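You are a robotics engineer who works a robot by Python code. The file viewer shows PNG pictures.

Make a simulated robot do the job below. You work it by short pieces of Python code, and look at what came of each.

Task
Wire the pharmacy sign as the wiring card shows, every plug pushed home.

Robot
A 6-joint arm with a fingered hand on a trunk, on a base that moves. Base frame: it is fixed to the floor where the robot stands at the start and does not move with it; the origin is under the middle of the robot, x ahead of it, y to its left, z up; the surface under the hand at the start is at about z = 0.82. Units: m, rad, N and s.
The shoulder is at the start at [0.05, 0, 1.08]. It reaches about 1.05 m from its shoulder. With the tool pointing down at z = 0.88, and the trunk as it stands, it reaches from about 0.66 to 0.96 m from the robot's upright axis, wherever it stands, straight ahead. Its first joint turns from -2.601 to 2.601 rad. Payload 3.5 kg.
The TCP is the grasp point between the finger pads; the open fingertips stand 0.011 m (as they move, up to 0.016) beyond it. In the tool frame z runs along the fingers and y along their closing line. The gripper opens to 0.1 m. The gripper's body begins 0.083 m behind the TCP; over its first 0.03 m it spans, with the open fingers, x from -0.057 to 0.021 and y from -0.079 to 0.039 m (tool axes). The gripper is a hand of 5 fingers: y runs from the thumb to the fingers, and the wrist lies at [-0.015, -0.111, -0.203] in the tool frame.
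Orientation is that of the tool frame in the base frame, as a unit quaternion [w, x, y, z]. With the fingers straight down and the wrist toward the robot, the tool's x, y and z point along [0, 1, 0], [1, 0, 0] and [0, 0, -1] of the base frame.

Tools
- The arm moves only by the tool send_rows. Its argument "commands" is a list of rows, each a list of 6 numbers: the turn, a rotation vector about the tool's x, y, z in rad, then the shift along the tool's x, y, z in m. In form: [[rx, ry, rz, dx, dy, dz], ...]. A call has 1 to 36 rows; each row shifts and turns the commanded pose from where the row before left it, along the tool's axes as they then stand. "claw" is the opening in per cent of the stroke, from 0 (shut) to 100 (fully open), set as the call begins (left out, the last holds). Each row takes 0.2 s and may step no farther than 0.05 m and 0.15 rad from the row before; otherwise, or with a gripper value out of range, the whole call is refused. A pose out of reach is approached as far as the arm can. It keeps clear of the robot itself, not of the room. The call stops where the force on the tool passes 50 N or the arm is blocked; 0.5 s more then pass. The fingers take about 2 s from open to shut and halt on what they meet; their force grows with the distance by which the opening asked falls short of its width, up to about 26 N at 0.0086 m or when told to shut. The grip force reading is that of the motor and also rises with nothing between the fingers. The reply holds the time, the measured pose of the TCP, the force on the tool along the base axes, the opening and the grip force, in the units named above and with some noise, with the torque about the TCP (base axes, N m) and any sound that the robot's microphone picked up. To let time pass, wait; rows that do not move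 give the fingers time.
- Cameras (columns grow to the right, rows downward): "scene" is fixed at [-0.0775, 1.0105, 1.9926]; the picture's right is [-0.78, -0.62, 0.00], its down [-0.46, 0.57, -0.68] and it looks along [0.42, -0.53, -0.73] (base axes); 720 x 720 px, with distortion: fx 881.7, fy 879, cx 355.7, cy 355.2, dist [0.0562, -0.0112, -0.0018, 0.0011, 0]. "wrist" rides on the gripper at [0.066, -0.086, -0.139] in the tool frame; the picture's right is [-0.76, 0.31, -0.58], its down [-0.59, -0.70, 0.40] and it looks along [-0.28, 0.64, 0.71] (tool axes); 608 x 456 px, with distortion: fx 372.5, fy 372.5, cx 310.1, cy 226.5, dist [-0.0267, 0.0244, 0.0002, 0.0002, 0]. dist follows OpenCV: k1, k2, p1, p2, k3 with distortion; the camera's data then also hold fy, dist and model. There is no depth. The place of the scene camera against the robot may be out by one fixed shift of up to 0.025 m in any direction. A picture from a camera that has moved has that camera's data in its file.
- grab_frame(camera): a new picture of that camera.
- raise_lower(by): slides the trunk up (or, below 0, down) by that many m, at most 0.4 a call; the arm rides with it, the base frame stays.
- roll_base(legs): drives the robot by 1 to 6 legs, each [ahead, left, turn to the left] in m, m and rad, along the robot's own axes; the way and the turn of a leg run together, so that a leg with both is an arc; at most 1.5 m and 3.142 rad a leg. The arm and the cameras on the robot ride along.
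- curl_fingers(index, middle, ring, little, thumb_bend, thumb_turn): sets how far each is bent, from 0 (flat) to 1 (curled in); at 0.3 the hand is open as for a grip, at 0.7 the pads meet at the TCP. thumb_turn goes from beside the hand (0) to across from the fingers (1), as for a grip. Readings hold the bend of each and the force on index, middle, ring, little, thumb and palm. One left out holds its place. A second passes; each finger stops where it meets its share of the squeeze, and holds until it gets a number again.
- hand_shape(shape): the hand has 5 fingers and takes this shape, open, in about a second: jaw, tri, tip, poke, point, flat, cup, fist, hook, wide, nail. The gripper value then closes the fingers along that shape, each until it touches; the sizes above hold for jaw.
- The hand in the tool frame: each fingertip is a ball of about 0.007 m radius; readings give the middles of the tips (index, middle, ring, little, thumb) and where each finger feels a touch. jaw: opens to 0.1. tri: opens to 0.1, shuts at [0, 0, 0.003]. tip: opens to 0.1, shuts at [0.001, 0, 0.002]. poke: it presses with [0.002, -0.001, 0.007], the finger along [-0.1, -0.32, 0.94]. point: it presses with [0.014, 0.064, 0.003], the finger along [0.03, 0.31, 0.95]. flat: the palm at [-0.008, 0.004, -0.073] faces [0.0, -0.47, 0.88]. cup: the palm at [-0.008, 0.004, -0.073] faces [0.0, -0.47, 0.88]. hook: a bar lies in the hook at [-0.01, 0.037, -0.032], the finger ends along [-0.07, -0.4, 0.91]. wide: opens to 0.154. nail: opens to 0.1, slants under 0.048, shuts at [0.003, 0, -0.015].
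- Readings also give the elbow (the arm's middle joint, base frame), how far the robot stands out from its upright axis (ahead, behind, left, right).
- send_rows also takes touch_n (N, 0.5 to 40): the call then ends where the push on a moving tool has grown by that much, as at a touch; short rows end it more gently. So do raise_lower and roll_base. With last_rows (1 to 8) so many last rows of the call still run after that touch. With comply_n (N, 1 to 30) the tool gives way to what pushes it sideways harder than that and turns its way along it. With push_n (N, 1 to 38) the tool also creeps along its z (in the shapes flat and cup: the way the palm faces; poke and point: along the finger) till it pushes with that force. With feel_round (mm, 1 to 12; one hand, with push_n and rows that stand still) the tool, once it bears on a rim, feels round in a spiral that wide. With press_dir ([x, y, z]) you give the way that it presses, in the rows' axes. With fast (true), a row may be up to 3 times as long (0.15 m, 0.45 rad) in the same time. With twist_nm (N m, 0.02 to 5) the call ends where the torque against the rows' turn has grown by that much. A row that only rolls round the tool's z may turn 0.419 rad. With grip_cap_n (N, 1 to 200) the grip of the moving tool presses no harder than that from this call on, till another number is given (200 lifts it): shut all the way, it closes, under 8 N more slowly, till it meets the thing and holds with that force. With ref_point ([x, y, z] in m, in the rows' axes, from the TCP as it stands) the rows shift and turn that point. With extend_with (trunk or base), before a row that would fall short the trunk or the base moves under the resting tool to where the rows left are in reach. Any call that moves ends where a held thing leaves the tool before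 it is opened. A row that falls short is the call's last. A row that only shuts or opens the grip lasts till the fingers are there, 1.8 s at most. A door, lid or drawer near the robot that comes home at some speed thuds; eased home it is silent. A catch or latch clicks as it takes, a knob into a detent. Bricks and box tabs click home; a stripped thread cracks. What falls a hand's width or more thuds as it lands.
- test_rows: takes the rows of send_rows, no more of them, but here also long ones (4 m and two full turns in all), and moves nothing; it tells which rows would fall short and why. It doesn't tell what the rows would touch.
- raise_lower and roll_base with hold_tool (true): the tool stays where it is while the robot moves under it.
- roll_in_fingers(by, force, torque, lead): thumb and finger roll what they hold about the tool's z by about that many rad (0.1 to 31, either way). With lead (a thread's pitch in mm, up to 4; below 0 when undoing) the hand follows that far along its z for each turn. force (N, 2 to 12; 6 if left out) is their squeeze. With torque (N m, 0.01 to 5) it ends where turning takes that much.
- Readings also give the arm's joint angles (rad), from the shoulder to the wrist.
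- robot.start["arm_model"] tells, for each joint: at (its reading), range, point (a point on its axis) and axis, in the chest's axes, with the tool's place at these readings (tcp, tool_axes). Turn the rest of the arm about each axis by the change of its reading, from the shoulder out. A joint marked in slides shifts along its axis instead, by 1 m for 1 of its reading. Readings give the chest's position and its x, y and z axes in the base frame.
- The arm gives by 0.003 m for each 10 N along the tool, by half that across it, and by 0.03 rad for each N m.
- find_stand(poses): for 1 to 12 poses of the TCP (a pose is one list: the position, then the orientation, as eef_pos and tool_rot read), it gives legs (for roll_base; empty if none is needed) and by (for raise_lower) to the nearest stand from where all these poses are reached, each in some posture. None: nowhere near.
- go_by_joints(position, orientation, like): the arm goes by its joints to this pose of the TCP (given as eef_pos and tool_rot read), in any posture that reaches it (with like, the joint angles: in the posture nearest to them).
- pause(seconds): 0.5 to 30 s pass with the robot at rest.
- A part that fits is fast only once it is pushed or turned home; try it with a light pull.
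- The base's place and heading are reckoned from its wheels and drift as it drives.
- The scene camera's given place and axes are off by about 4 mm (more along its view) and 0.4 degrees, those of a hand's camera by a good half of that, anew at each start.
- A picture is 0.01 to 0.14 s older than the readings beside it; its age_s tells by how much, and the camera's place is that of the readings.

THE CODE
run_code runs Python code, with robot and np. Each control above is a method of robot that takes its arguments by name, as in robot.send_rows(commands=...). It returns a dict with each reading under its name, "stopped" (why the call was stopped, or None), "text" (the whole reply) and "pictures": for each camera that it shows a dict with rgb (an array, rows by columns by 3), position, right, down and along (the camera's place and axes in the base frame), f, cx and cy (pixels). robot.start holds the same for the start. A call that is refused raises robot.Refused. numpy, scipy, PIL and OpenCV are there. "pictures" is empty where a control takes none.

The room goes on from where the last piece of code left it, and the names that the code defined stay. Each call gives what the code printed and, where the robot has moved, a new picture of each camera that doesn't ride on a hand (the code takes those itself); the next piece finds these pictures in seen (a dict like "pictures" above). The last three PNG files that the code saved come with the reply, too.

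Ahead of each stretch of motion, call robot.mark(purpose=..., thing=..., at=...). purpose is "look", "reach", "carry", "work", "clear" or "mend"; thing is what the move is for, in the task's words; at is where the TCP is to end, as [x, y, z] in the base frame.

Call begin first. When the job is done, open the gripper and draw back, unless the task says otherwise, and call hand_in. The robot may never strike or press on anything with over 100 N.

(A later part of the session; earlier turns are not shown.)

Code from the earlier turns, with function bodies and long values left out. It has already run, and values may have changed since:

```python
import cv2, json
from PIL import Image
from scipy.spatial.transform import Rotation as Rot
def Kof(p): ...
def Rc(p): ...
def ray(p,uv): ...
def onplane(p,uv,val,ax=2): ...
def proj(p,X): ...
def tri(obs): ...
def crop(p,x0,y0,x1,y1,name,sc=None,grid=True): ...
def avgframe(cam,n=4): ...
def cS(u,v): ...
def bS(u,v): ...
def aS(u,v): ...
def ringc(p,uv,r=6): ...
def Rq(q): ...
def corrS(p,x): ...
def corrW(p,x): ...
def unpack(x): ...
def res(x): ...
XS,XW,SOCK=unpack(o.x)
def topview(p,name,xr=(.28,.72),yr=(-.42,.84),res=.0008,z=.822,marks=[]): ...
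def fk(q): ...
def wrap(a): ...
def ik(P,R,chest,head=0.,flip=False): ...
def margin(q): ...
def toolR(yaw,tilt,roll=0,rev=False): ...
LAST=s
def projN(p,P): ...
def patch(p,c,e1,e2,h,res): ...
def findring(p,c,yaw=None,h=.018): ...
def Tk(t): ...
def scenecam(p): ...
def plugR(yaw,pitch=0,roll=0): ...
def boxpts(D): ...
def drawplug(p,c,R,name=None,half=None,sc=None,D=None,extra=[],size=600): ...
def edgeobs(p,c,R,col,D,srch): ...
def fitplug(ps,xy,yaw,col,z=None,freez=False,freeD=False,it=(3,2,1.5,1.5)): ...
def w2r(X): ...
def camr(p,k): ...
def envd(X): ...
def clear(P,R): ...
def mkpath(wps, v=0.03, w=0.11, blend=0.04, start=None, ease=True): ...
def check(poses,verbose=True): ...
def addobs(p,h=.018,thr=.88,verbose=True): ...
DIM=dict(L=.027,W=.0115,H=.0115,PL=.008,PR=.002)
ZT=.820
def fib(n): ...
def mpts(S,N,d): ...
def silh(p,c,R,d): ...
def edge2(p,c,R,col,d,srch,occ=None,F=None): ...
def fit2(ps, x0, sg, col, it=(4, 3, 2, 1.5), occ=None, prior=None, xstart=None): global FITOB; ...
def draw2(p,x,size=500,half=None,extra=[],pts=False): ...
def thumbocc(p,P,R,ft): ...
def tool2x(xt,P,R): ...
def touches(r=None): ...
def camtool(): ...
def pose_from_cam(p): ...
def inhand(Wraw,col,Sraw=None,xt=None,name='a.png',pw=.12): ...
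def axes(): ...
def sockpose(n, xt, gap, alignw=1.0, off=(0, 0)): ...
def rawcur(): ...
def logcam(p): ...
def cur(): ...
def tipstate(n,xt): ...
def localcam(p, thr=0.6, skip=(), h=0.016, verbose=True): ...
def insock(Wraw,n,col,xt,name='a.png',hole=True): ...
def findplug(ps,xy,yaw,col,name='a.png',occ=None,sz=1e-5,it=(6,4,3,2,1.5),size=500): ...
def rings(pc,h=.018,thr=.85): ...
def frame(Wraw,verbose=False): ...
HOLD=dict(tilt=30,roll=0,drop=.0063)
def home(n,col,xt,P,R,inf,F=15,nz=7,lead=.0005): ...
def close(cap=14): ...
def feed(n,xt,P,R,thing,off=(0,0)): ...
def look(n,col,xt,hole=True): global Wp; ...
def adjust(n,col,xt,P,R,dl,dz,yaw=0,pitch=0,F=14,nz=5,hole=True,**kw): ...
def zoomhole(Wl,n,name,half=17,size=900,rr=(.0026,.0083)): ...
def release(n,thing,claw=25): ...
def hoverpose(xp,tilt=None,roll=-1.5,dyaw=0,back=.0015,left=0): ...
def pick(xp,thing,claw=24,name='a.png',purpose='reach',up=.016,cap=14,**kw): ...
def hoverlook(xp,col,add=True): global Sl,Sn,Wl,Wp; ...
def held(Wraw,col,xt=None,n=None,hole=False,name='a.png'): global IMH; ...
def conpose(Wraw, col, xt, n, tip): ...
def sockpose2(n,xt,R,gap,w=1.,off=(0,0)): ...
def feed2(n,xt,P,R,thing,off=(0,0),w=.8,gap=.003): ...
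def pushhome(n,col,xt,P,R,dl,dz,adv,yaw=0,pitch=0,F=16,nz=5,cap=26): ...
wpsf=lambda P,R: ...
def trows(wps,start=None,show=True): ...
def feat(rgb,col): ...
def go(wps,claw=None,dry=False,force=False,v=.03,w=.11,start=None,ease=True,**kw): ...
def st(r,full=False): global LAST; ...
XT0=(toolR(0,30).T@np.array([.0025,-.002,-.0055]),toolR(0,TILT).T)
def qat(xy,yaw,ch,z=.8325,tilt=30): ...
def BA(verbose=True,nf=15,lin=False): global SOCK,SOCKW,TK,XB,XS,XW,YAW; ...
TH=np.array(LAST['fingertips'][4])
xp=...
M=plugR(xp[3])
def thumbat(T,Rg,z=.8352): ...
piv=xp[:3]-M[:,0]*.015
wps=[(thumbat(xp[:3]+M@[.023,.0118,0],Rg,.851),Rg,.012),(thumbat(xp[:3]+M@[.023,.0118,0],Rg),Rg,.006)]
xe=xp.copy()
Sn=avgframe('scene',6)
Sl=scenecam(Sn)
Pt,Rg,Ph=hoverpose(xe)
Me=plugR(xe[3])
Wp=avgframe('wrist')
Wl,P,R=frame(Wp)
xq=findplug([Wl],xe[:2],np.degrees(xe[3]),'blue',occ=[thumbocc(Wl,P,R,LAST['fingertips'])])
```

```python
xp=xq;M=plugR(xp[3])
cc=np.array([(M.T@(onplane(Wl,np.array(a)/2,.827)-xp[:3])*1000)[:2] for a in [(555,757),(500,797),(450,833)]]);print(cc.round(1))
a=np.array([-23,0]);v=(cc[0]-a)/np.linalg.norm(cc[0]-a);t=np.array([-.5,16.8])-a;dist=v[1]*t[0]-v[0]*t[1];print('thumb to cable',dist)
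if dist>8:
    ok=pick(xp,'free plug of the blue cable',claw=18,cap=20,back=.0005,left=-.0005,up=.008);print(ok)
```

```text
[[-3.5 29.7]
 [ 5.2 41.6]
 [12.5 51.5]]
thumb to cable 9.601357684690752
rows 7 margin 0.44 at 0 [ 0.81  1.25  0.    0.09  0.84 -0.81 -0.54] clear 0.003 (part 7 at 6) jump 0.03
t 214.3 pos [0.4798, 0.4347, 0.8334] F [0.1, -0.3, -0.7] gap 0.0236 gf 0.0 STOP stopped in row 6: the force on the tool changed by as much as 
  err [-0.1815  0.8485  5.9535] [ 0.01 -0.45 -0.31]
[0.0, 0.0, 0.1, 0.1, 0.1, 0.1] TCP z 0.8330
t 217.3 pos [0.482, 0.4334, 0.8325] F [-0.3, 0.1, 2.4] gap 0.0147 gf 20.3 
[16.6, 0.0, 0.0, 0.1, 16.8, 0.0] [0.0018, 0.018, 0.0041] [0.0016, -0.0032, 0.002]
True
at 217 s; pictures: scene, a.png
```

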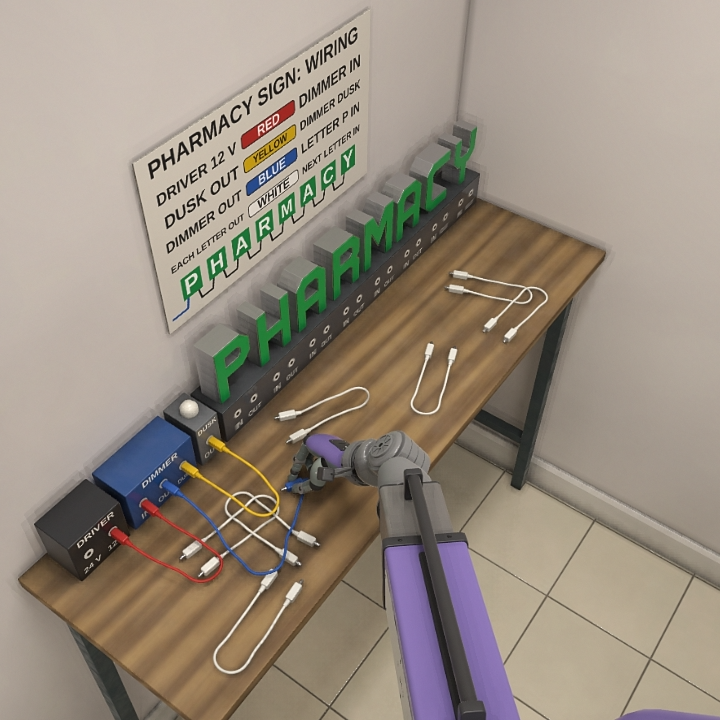

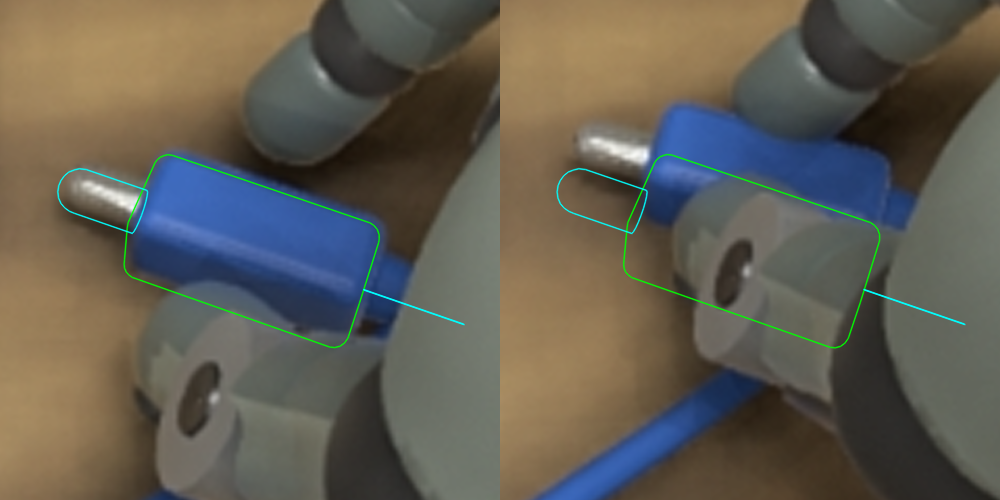

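```python
Wp=avgframe('wrist',3)
x0=(XT0[0]+[0,.005,0],XT0[1])
xt,P,R,inf=held(Wp,'blue',x0,name='b.png')
n='Pin';Pp,Rp=sockpose(n,xt,.016,0);print(Pp)
wps=[(P+[0.003,-.003,.025],toolR(52,30,-1),.012),(np.array([.535,.40,Pp[2]+.008]),toolR(15,30),.02),(Pp,Rp,.015)]
go(wps,dry=True)
```

```text
in hand [ 2.3 -8.3 -5.3] ypr [-0.3 -9.4  4.8] mid [ 2.7 -8.1 -1.1] fit 0.26 68
[0.5896 0.4098 0.8751]
rows 15 margin 0.34 at 5 [ 0.72  1.29  0.    0.07  0.53 -0.57  0.02] clear 0.010 (part 7 at 0) jump 0.27
at 217 s; pictures: scene, b.png
```

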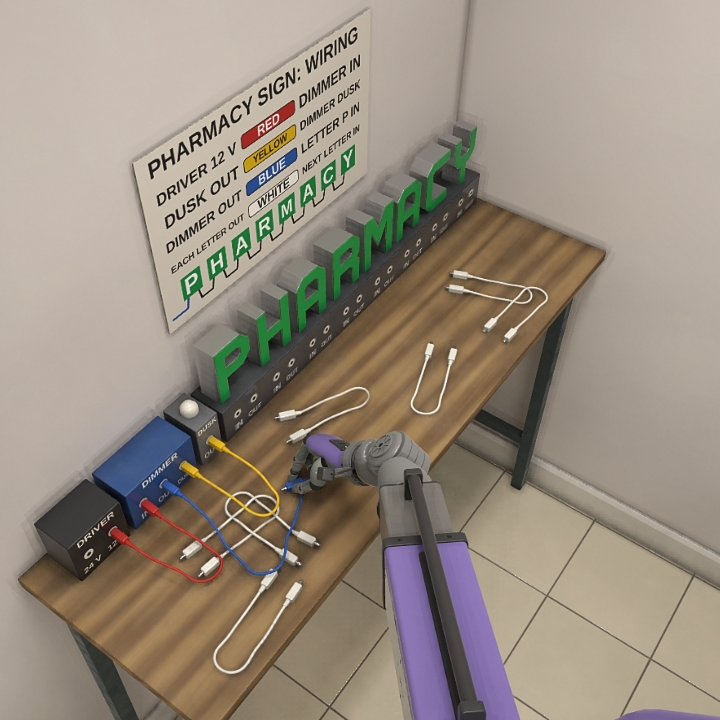

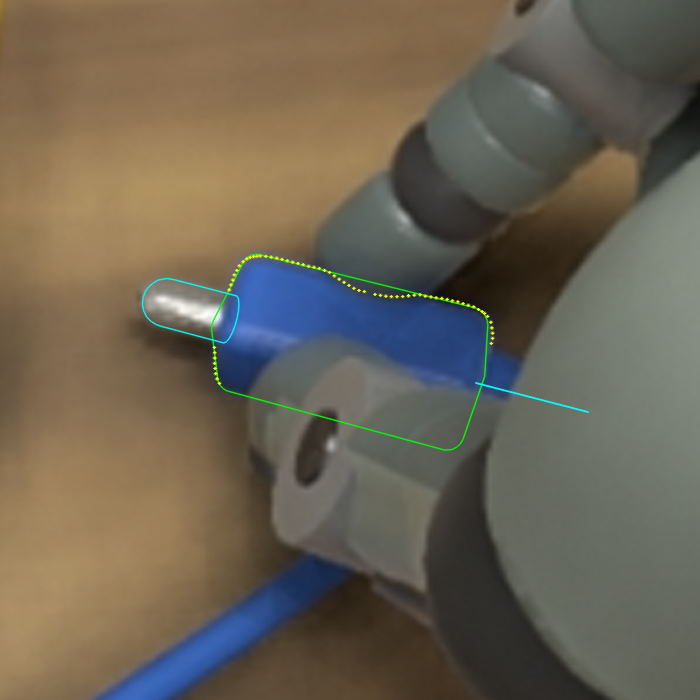

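```python
P,R=cur();Mh=plugR(xp[3])
dv=-Mh[:,1]*.0075+np.array([0,0,.0010])
robot.mark(purpose='mend',thing='free plug of the blue cable (centre the pinch)',at=(P+dv).tolist())
st(robot.send_rows(commands=[[0,0,0,*(R.T@[0,0,.001])],[0,0,0,*(R.T@(dv*[1,1,0])/2)],[0,0,0,*(R.T@(dv*[1,1,0])/2)],[0]*6],claw=19));print(LAST['finger forces'],LAST['fingertips'][0],LAST['fingertips'][4])
Wp=avgframe('wrist');Wl,P,R=frame(Wp)
xq=findplug([Wl],xp[:2]-Mh[:2,1]*.007,np.degrees(xp[3])+4,'blue',occ=[thumbocc(Wl,P,R,LAST['fingertips'])],size=700)
print(P,hoverpose(xq)[0],plugR(xq[3]).T@(hoverpose(xq)[0]-P)*1000)
```

```text
t 218.3 pos [0.4869, 0.4301, 0.8318] F [-0.1, 0.3, 0.4] gap 0.0194 gf 0.0 
[0.4, 0.0, 0.0, 0.0, 0.4, 0.0] [0.0023, 0.0199, 0.0034] [0.0003, -0.006, 0.0021]
plug [0.4947 0.4283 0.8258] yaw 62.7 0.16 67
[0.4857 0.4305 0.8317] [0.4935 0.425  0.8327] [-1.2969 -9.4317  0.9327]
at 218 s; pictures: scene, a.png
```

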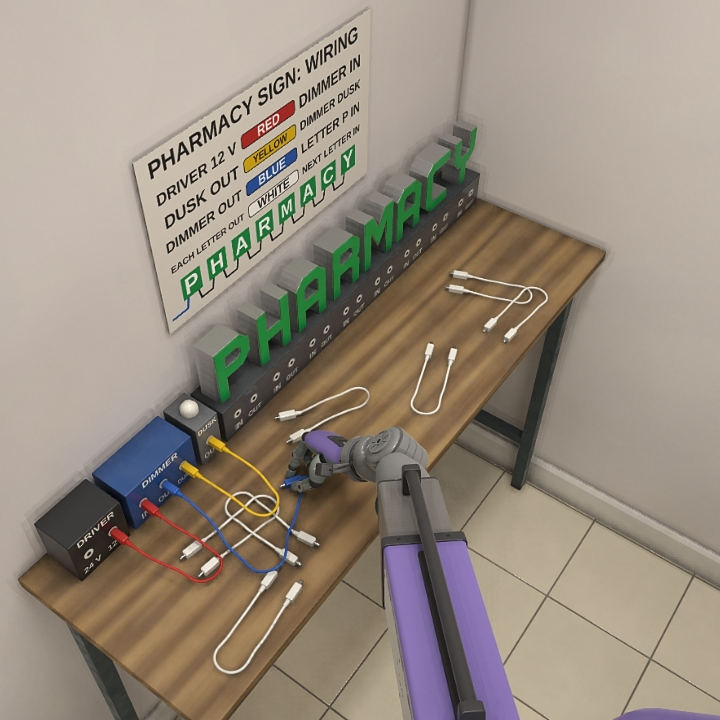

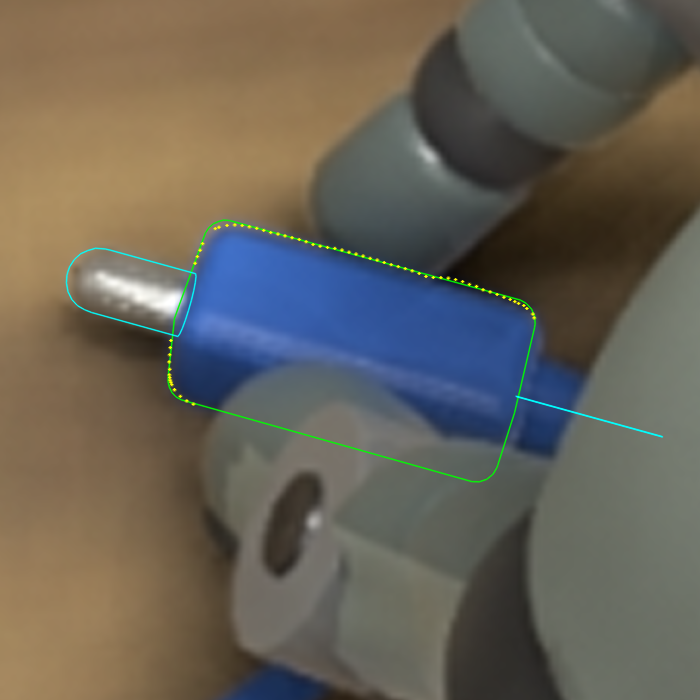

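```python
r=robot.grab_frame(camera='wrist');print(r['text']);print(LAST['text'])
```

```text
taken
clock: 218.3
eef_pos: [0.4869, 0.4301, 0.8318]
tool_rot: [-0.113, 0.84, 0.476, 0.235]
ft_force: [-0.1, 0.3, 0.4]
torque: [0.03, 0.0, 0.02]
finger_gap: 0.0194
grasp_force: 0.0
shape: tip
bend: [0.6, 0.95, 1.0, 1.0, 0.72, 1.0]
finger forces: [0.4, 0.0, 0.0, 0.0, 0.4, 0.0]
fingertips: [[0.0023, 0.0199, 0.0034], [-0.008, -0.0126, -0.039], [-0.022, -0.0202, -0.0544], [-0.0318, -0.017, -0.0617], [0.0003, -0.006, 0.0021]]
touch: [[0.0014, 0.0139, 0.0033], -, -, -, [0.0011, 0.0007, 0.0016]]
joint angles: [0.808, 1.232, 0.0, 0.098, 0.867, -0.803, -0.574]
elbow: [0.2618, 0.4643, 1.0318]
joints allow a turn about the tool's z of: [2.967, -2.269]
trunk travel left (down, up): [-0.683, 0.027]
robot x, y, heading: [-0.1028, 0.7854, 0.001]
stands out: [0.617, 0.328, 0.31, 0.45]
chest position: [-0.0994, 0.7873, 1.188]
chest axes: [[1.0, -0.0001, -0.0004], [0.0001, 1.0, 0.0003], [0.0004, -0.0003, 1.0]]
at 218 s; pictures: none, as the robot has not moved
```

```python
robot.mark(purpose='reach',thing='free plug of the blue cable',at=P.tolist())
st(robot.send_rows(commands=[[0]*6],claw=0,grip_cap_n=20));print(LAST['finger forces'],LAST['fingertips'][0],LAST['fingertips'][4],touches())
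Wp=avgframe('wrist',3)
xt,P,R,inf=held(Wp,'blue',xt,name='b.png')
```

```text
t 219.0 pos [0.4859, 0.4304, 0.8317] F [0.4, -0.5, 2.0] gap 0.0136 gf 0.1 
    mean force: [0.36, -0.24, 0.9]
[0.6, 0.0, 0.0, 0.0, 2.1, 0.0] [-0.0002, 0.0174, 0.0043] [0.0013, -0.0088, 0.0021] [[0.0002, 0.0115, 0.0017], None, None, None, [-0.0039, -0.0083, 0.0097]]
in hand [ 2.3 -5.  -5.4] ypr [ -0.4 -12.    7.5] mid [ 1.2 -1.6 -5.9] fit 0.1 70
at 219 s; pictures: scene, b.png
```

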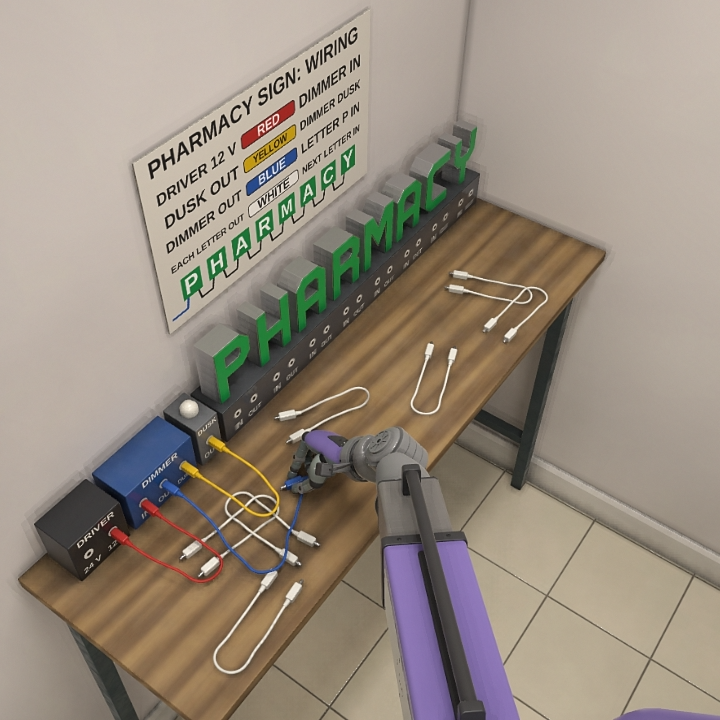

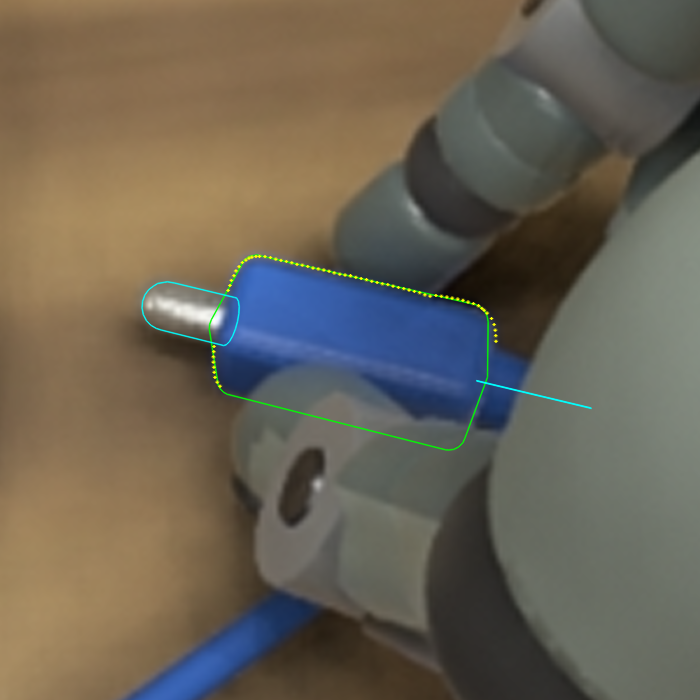

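```python
st(robot.send_rows(commands=[[0,0,0,*(R.T@[0,0,.0005])]]+[[0]*6]*3,claw=0,grip_cap_n=20));print(LAST['finger forces'],LAST['fingertips'][0],LAST['fingertips'][4],touches(),LAST['bend'])
Wp=avgframe('wrist',3)
xt,P,R,inf=held(Wp,'blue',xt,name='b.png')
```

```text
t 220.4 pos [0.4861, 0.4302, 0.832] F [-0.8, -0.7, 0.4] gap 0.016 gf 9.1 
    mean force: [0.22, 0.07, 0.04]
[7.1, 0.0, 0.1, 0.0, 7.2, 0.0] [0.0007, 0.0136, 0.0026] [0.0012, -0.0074, 0.0018] [[0.0008, 0.0092, 0.0031], None, None, None, [0.0003, -0.0031, 0.0022]] [0.65, 0.98, 1.0, 1.0, 0.68, 1.0]
in hand [ 2.5 -4.3 -5.5] ypr [ -0.1 -10.2   5.4] mid [ 1.8 -3.  -2. ] fit 0.24 71
at 220 s; pictures: scene, b.png
```

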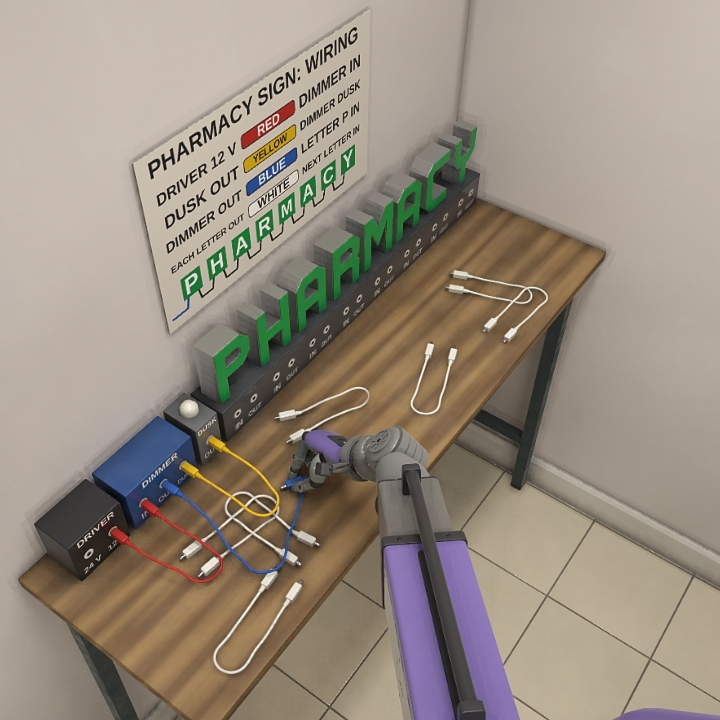

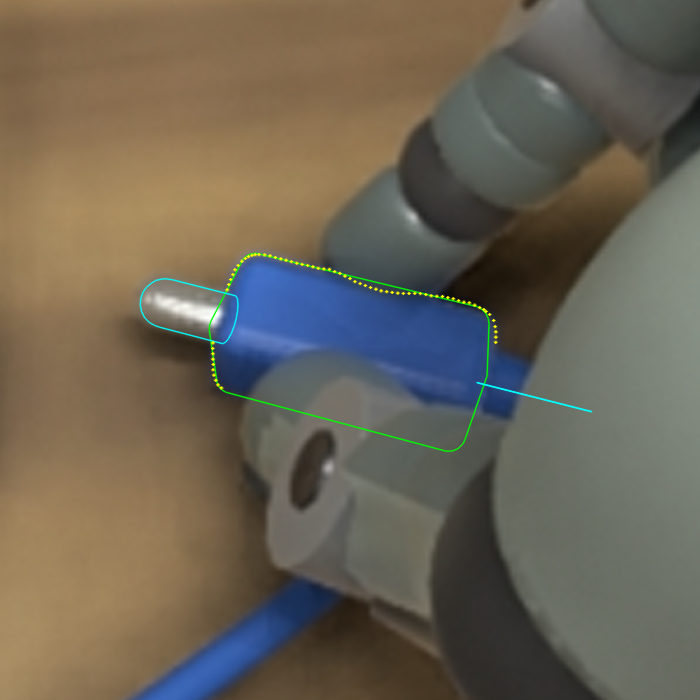

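```python
def flatheld(col,xt,name='b.png'):
    # plug pinched but still flat on the table: gives its heading in the hand
    Wp=avgframe('wrist',3);Wl,P,R=frame(Wp);x=tool2x(xt,P,R);t=touches();mid=(np.array(t[0])+t[4])/2
    def prior(x):
        c=R.T@(x[:3]-P);return np.array([(mid-c)@(R.T@plugR(*x[3:6]))[:,1]/.0012])
    x[2]=ZT+.0065;x[4]=x[5]=0
    x,e,nn=fit2([Wl],x,[.005,.005,.001,.3,.01,.03]+[1e-6]*3,col,it=(8,6,4,3,2,1.5),occ=[thumbocc(Wl,P,R,LAST['fingertips'])],prior=prior)
    xt=(R.T@(x[:3]-P),R.T@plugR(*x[3:6]));Rh=toolR(0,HOLD['tilt'],HOLD['roll'])
    print('flat in hand',(Rh@xt[0]*1000).round(1),'ypr',(np.degrees(Rot.from_matrix(Rh@xt[1]).as_euler('ZYX'))*[1,-1,1]).round(1),'z',x[2].round(4),e,nn)
    if name:Image.fromarray(draw2(Wl,x,700,pts=True,half=75)).save(name)
    return xt
xt2=flatheld('blue',xt); print(HOLD)
```

```text
flat in hand [ 2.2 -4.2 -5.2] ypr [ 6.2 -0.2  1.2] z 0.8278 0.26 73
{'tilt': 30, 'roll': 0, 'drop': 0.0055, 'yaw': np.float64(-0.026179938779914945), 'sy': 0.015}
at 220 s; pictures: b.png
```

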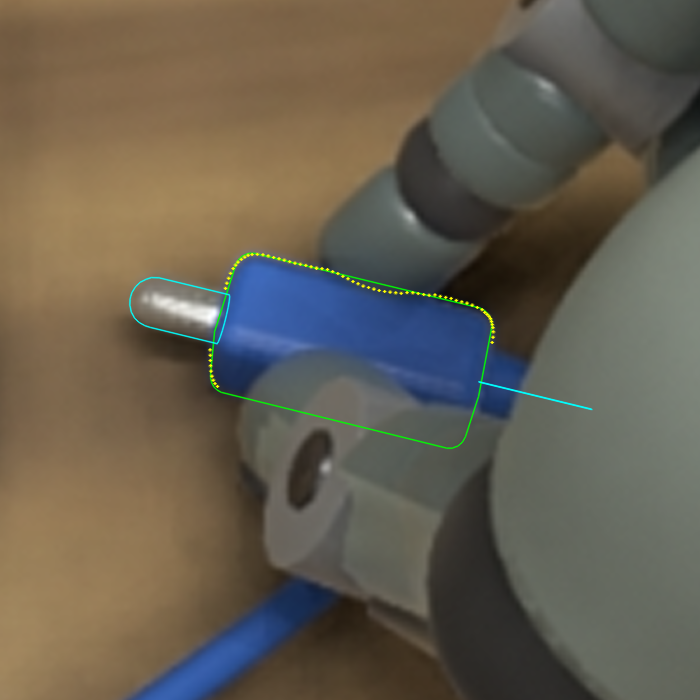

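```python
def thumbocc(p,P,R,ft):
    t=P+R@np.array(ft[4]);u=projN(p,t);ppm=p['f']/((t-p['position'])@p['along']);b=projN(p,P+R@(np.array(ft[4])+[0,-.012,-.03]))
    ui=projN(p,P+R@np.array(ft[0]))
    def occ(q):
        k=np.clip((q-u)@(b-u)/((b-u)@(b-u)),0,1);return np.linalg.norm(q-u-k*(b-u))<.0105*ppm or np.linalg.norm(q-ui)<.0062*ppm
    return occ
xt=flatheld('blue',xt2,None)
def sethold(xt):
    Rh=toolR(0,30,0);HOLD['yaw']=(Rh@xt[1])[1,0];HOLD['drop']=-(Rh@xt[0])[2];HOLD['sy']=.025;print(HOLD)
sethold(xt)
n='Pin';col='blue';thing='second plug of the blue cable, into letter P IN'
Pp,Rp=sockpose(n,xt,.016,1);P,R=cur()
wps=[(P+[0.003,-.003,.025],toolR(52,30,-1),.012),(np.array([.535,.405,Pp[2]+.008]),toolR(12,30),.02),(Pp,Rp,.015)]
robot.mark(purpose='carry',thing=thing,at=Pp.tolist())
go(wps,claw=0);print(LAST['finger forces'],LAST['fingertips'][0],LAST['fingertips'][4])
Wp=avgframe('wrist');addobs(Wp);xt,P,R,inf=held(Wp,col,xt,n);Image.fromarray(Wp['rgb']).resize((1216,912),Image.BICUBIC).save('c.png')
```

```text
flat in hand [ 2.2 -4.4 -5.4] ypr [ 6.5 -0.2  1.2] z 0.8277 0.23 52
{'tilt': 30, 'roll': 0, 'drop': np.float64(0.005374169585434845), 'yaw': np.float64(0.11240822902165687), 'sy': 0.025}
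rows 15 margin 0.34 at 6 [ 0.68  1.29  0.    0.07  0.33 -0.51  0.32] clear 0.012 (part 7 at 0) jump 0.29
t 223.8 pos [0.5907, 0.4054, 0.8706] F [-1.3, -0.6, -0.3] gap 0.009 gf 9.4 
  err [ 1.0357 -0.4484 -1.3836] [-0.22  0.26  0.21]
[8.4, 0.0, 0.1, 0.0, 8.4, 0.0] [0.001, 0.0129, 0.0032] [0.0017, -0.0089, 0.0021]
{'Pin': [0.3, -1.0], 'Pout': [-0.1, -0.8], 'Hin': [-0.3, -0.9]}
BA 20.8 302 XW [-1.6051 -1.333  -1.3119  2.6385  0.0571  0.9483] row [0.6298 0.4136 0.0397 0.8658 0.0979 0.0399] T [  1.3513 -10.78    -1.8393] yaw 2.17 d [-0.0435  0.255  -0.1447 -0.704   0.5141  0.7358]
in hand [ 2.6 -3.6 -5.7] ypr [  5.4   9.1 -10.6] mid [ 2.5 -3.2 -1.5] fit 0.24 53
  vs socket: centre [-38.3   0.8  -1.7] tip [-14.9   0.5   2. ] front gap 24.8 yaw,pitch [-0.9  9. ]
at 224 s; pictures: scene, a.png, c.png
```

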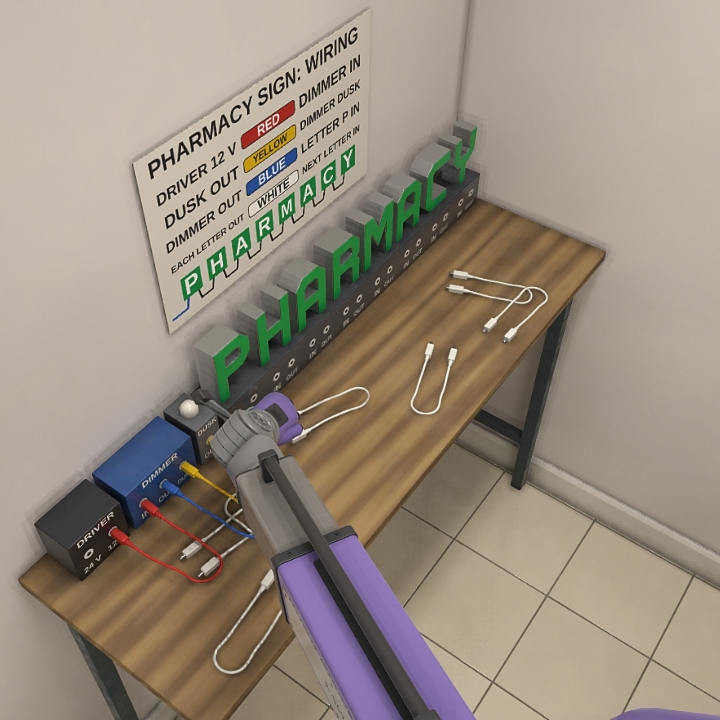

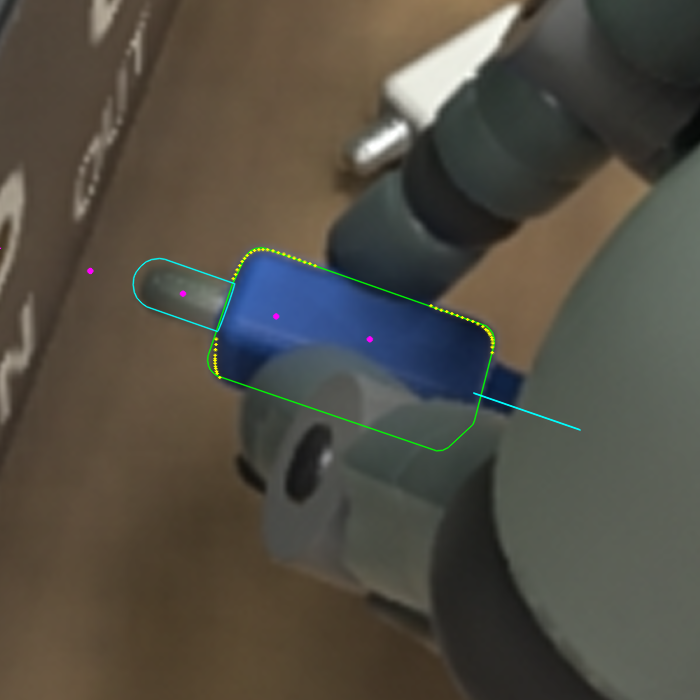

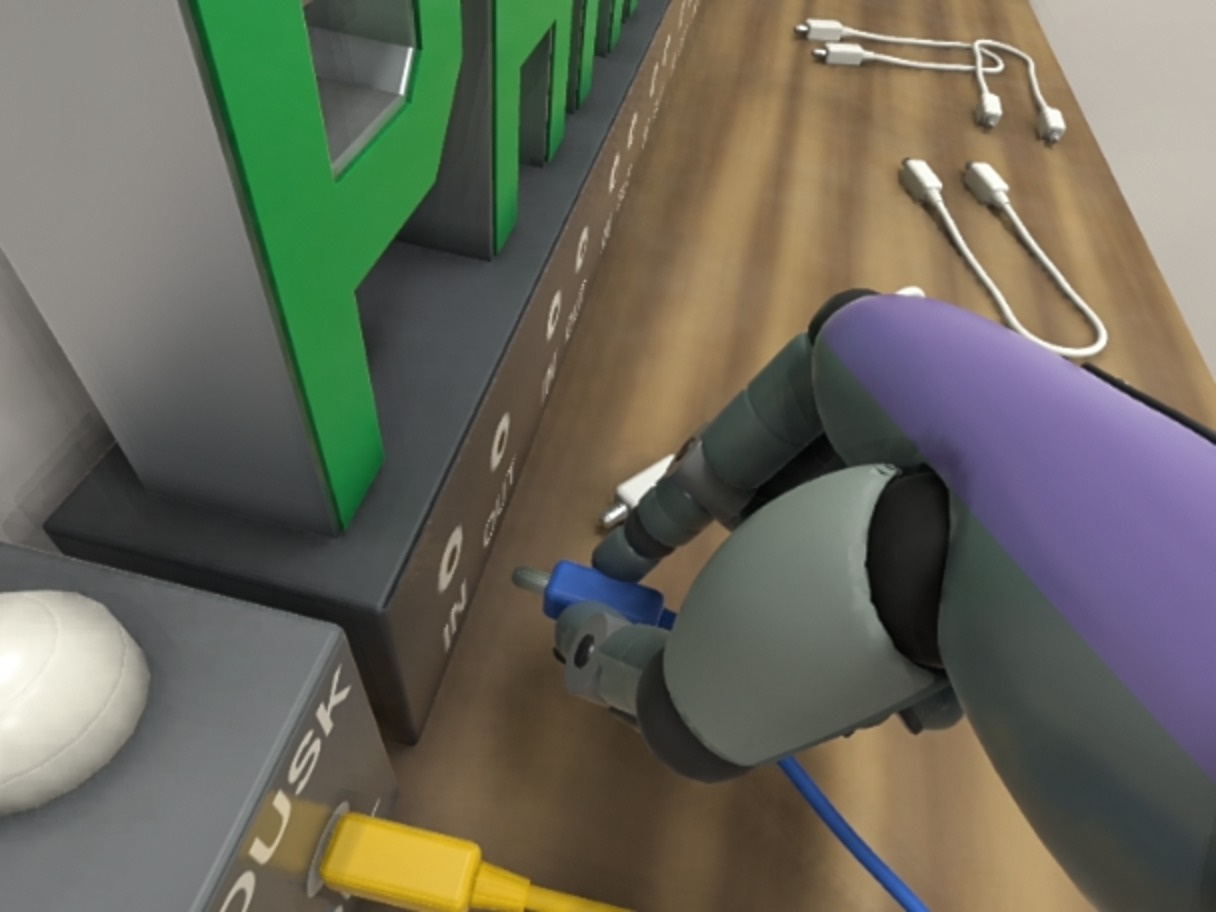

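```python
Wp=avgframe('wrist',8);ims=[]
for y in (-3,-1.5,0,2,4,6):
    HOLD['yaw']=np.radians(y);HOLD['sy']=.002
    o=held(Wp,col,xt,n,name=None);ims.append(cv2.resize(IMH[150:550,80:580],None,fx=.95,fy=.95))
Image.fromarray(np.vstack([np.hstack(ims[:3]),np.hstack(ims[3:])])).save('a.png')
```

```text
in hand [ 2.3 -3.2 -5.5] ypr [-3.  -4.4 -3.5] mid [ 2.5 -3.2 -1.5] fit 0.12 51
  vs socket: centre [-38.5   1.3  -1.5] tip [-15.2  -2.6  -3.3] front gap 25.1 yaw,pitch [-9.4 -4.4]
in hand [ 2.3 -3.4 -5.5] ypr [-1.5 -2.1 -5.7] mid [ 2.5 -3.2 -1.5] fit 0.13 50
  vs socket: centre [-38.5   1.1  -1.6] tip [-15.1  -2.1  -2.5] front gap 25.0 yaw,pitch [-7.9 -2.1]
in hand [ 2.3 -3.5 -5.6] ypr [-0.   0.1 -7.5] mid [ 2.5 -3.2 -1.5] fit 0.2 53
  vs socket: centre [-38.5   1.   -1.6] tip [-15.   -1.6  -1.6] front gap 24.9 yaw,pitch [-6.4  0.1]
in hand [ 2.4 -3.6 -5.6] ypr [ 2.   3.4 -9.7] mid [ 2.5 -3.2 -1.5] fit 0.19 52
  vs socket: centre [-38.5   0.9  -1.7] tip [-14.9  -0.9  -0.3] front gap 24.9 yaw,pitch [-4.4  3.4]
in hand [ 2.5 -3.6 -5.6] ypr [ 4.   6.7 -9.1] mid [ 2.5 -3.2 -1.5] fit 0.21 52
  vs socket: centre [-38.4   0.9  -1.7] tip [-14.9  -0.    1. ] front gap 24.8 yaw,pitch [-2.3  6.6]
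in hand [ 2.6 -3.7 -5.7] ypr [  6.1  10.3 -11.4] mid [ 2.5 -3.2 -1.5] fit 0.2 51
  vs socket: centre [-38.3   0.8  -1.7] tip [-15.    0.7   2.5] front gap 24.8 yaw,pitch [-0.2 10.2]
at 224 s; pictures: a.png
```

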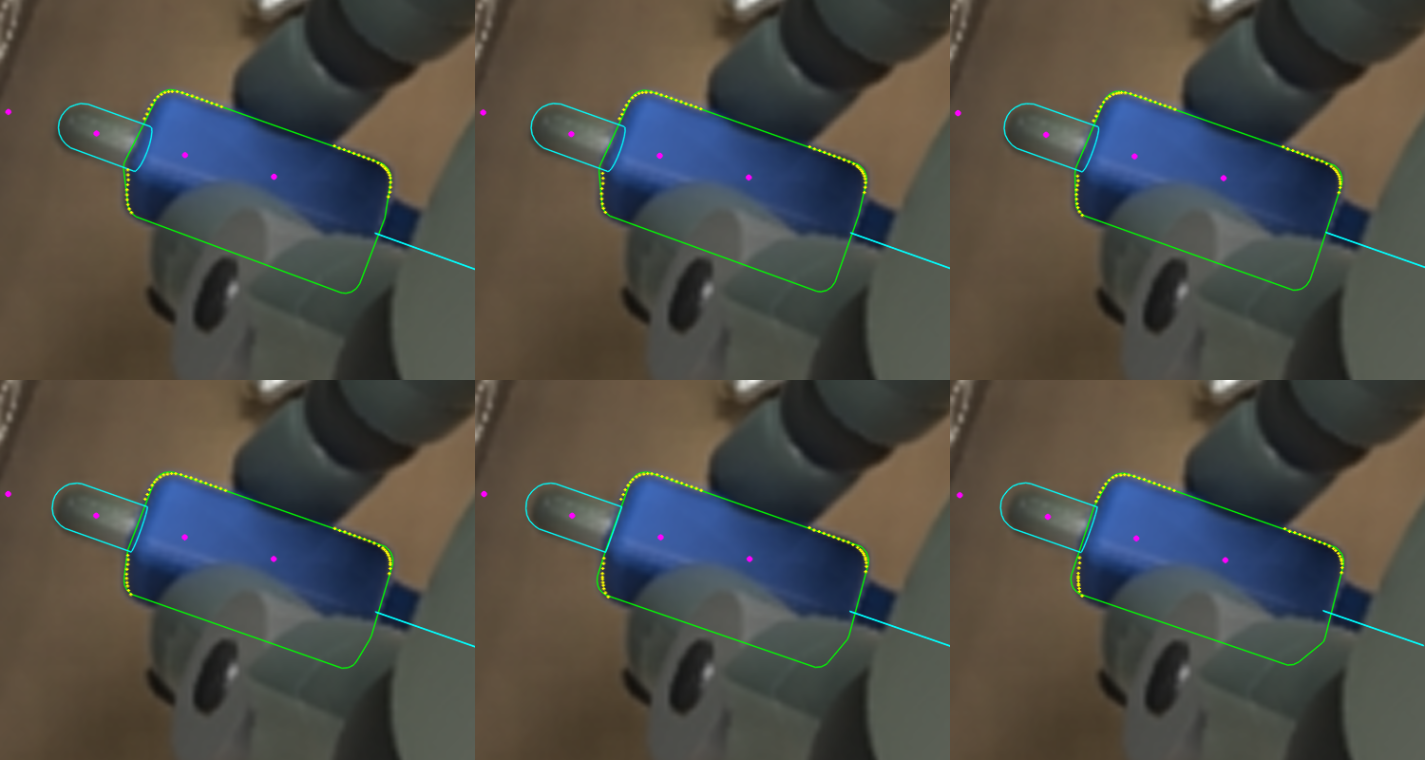

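```python
HOLD.update(yaw=np.radians(-1.),sy=.015,drop=.0055)
xt,P,R,inf=held(Wp,col,xt,n,name=None)
def feed2(n,xt,P,R,thing,off=(0,0),w=.8,gap=.005,**kw):
    Pa,Ra=sockpose2(n,xt,R,gap,w,off);Pb,_=sockpose2(n,xt,R,-DIM['PL']+.002,w,off)
    robot.mark(purpose='work',thing=thing,at=sockpose2(n,xt,R,-DIM['PL'],w)[0].tolist())
    go([(Pa,Ra,.003),(Pb,Ra,.002)],w=.04,ease=False,touch_n=2.5,start=(P,R),**kw);print(LAST['finger forces'],LAST['fingertips'][0],LAST['fingertips'][4])
feed2(n,xt,P,R,thing,w=1.,grip_cap_n=21)
xt,P,R,inf=look(n,col,xt,False)
```

```text
in hand [ 2.3 -3.4 -5.6] ypr [-1.5 -2.  -5.5] mid [ 2.5 -3.2 -1.5] fit 0.13 50
  vs socket: centre [-38.5   1.1  -1.7] tip [-15.1  -2.2  -2.5] front gap 25.0 yaw,pitch [-7.9 -2. ]
rows 11 margin 0.65 at 3 [ 0.49  1.32  0.    0.13 -0.54 -0.6   1.54] clear 0.032 (part 8 at 10) jump 0.05
t 226.5 pos [0.6081, 0.4051, 0.872] F [-0.1, -0.3, -0.5] gap 0.0079 gf 13.4 STOP stopped in row 11: the force on the tool changed by as much as
  err [-4.656  -0.7981 -0.323 ] [0.23 0.05 0.05]
[13.7, 0.1, 0.0, 0.1, 12.4, 0.0] [0.001, 0.0129, 0.0032] [0.0019, -0.008, 0.0024]
in hand [ 2.1 -3.8 -5.6] ypr [-1.7 -2.4 -5.7] mid [ 2.1 -2.7 -1.8] fit 0.15 48
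  vs socket: centre [-20.7  -0.4  -0. ] tip [ 3.  -0.6 -0.2] front gap 7.0 yaw,pitch [-0.3 -0.4]
at 226 s; pictures: scene, a.png
```

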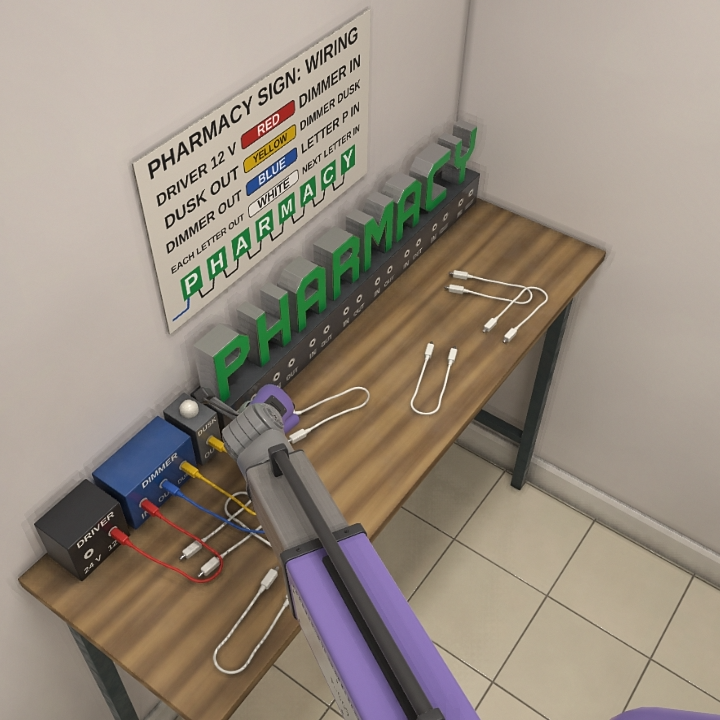

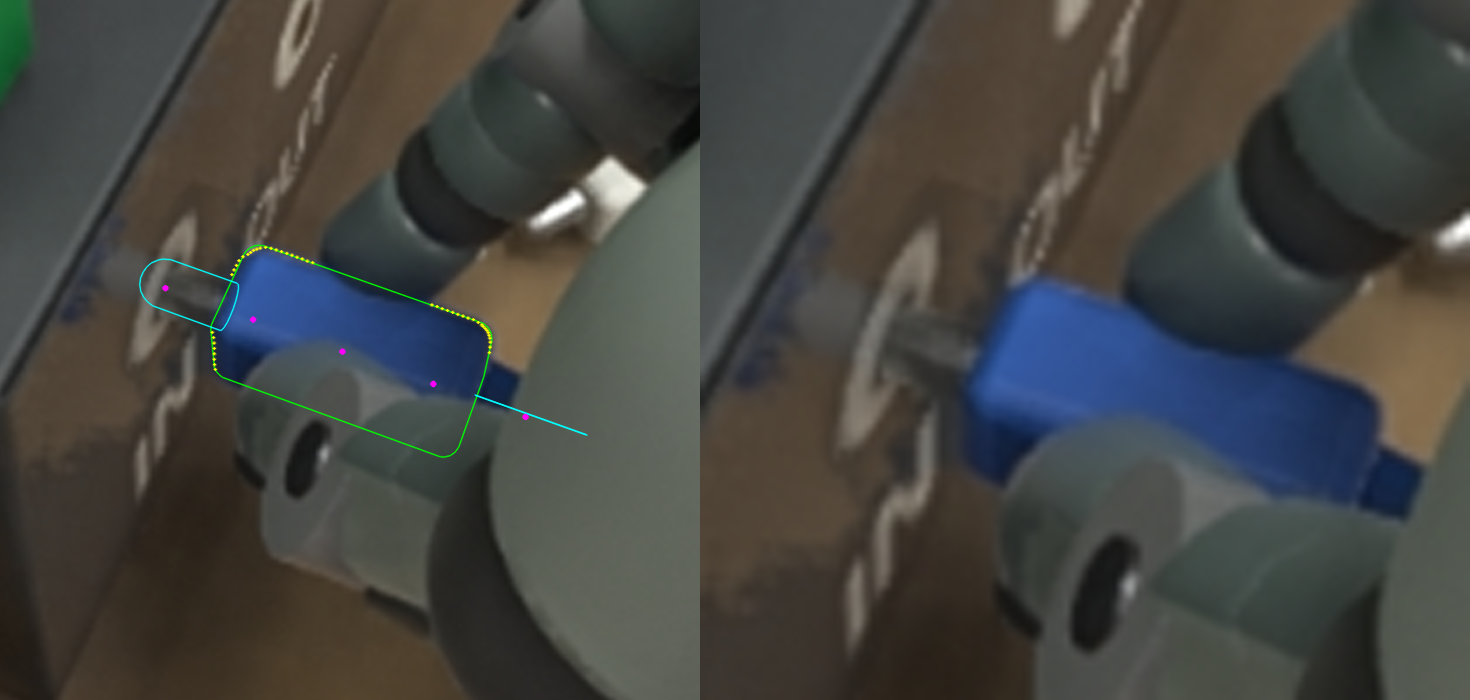

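```python
snap,xt,P,R,inf=adjust(n,col,xt,P,R,.0013,-.0015,F=17,nz=10,grip_cap_n=21);print(snap)
```

```text
t 229.0 pos [0.6158, 0.4054, 0.8713] F [-16.0, -2.6, 2.7] gap 0.0105 gf 21.0 
    mean force: [-12.48, -2.74, 2.08]
[19.3, 0.0, 0.1, 0.0, 19.8, 0.0] [0.0014, 0.0143, 0.0038] [-0.002, -0.0059, 0.001]
in hand [-2.3 -5.7 -5.4] ypr [ 6.1 -0.3 -4.9] mid [ 0.4 -5.1 -2.1] fit 0.22 49
  vs socket: centre [-16.2  -2.1  -0.7] tip [ 7.3  1.  -0.1] front gap 2.6 yaw,pitch [7.3 1.6]
False
at 229 s; pictures: scene, a.png
```

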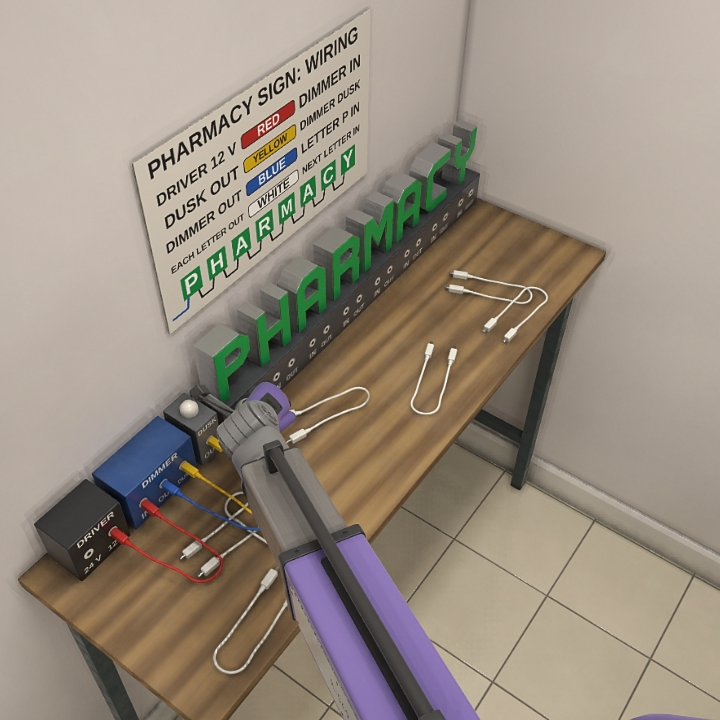

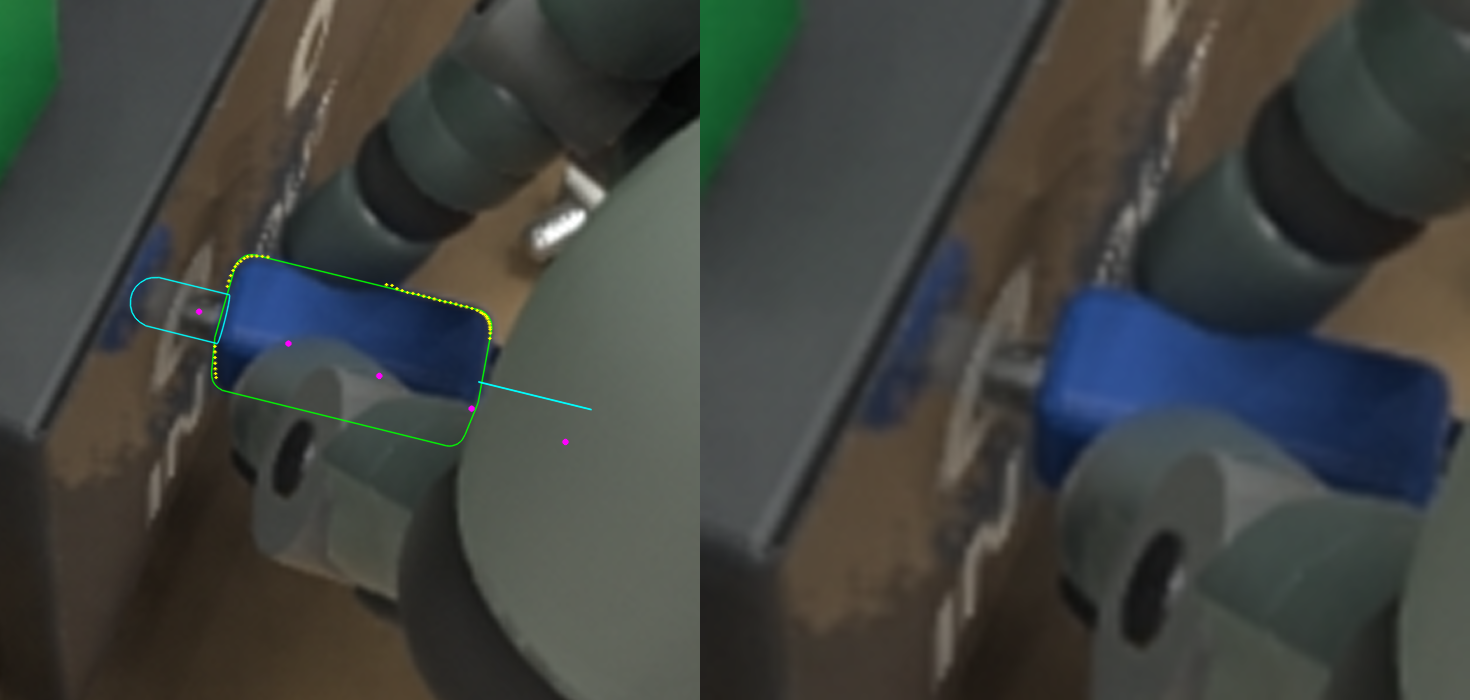

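```python
snap,xt,P,R,inf=adjust(n,col,xt,P,R,.0027,0.0003,yaw=-3,F=15,nz=4);print(snap)
```

```text
t 230.6 pos [0.6196, 0.4075, 0.8705] F [-13.0, -2.5, 0.6] gap 0.0111 gf 21.1 
    mean force: [-12.02, -3.65, 0.57] | heard: snap
[20.1, 0.0, 0.1, 0.0, 17.3, 0.2] [0.0014, 0.0143, 0.0038] [0.0005, -0.0055, 0.0009]
in hand [-1.4 -5.7 -5.7] ypr [3.7 2.  1.1] mid [ 1.3 -4.8 -1. ] fit 0.17 43
  vs socket: centre [-13.7  -0.4  -0.9] tip [9.9 0.2 0.7] front gap 0.1 yaw,pitch [1.7 3.7]
True
at 231 s; pictures: scene, a.png
```

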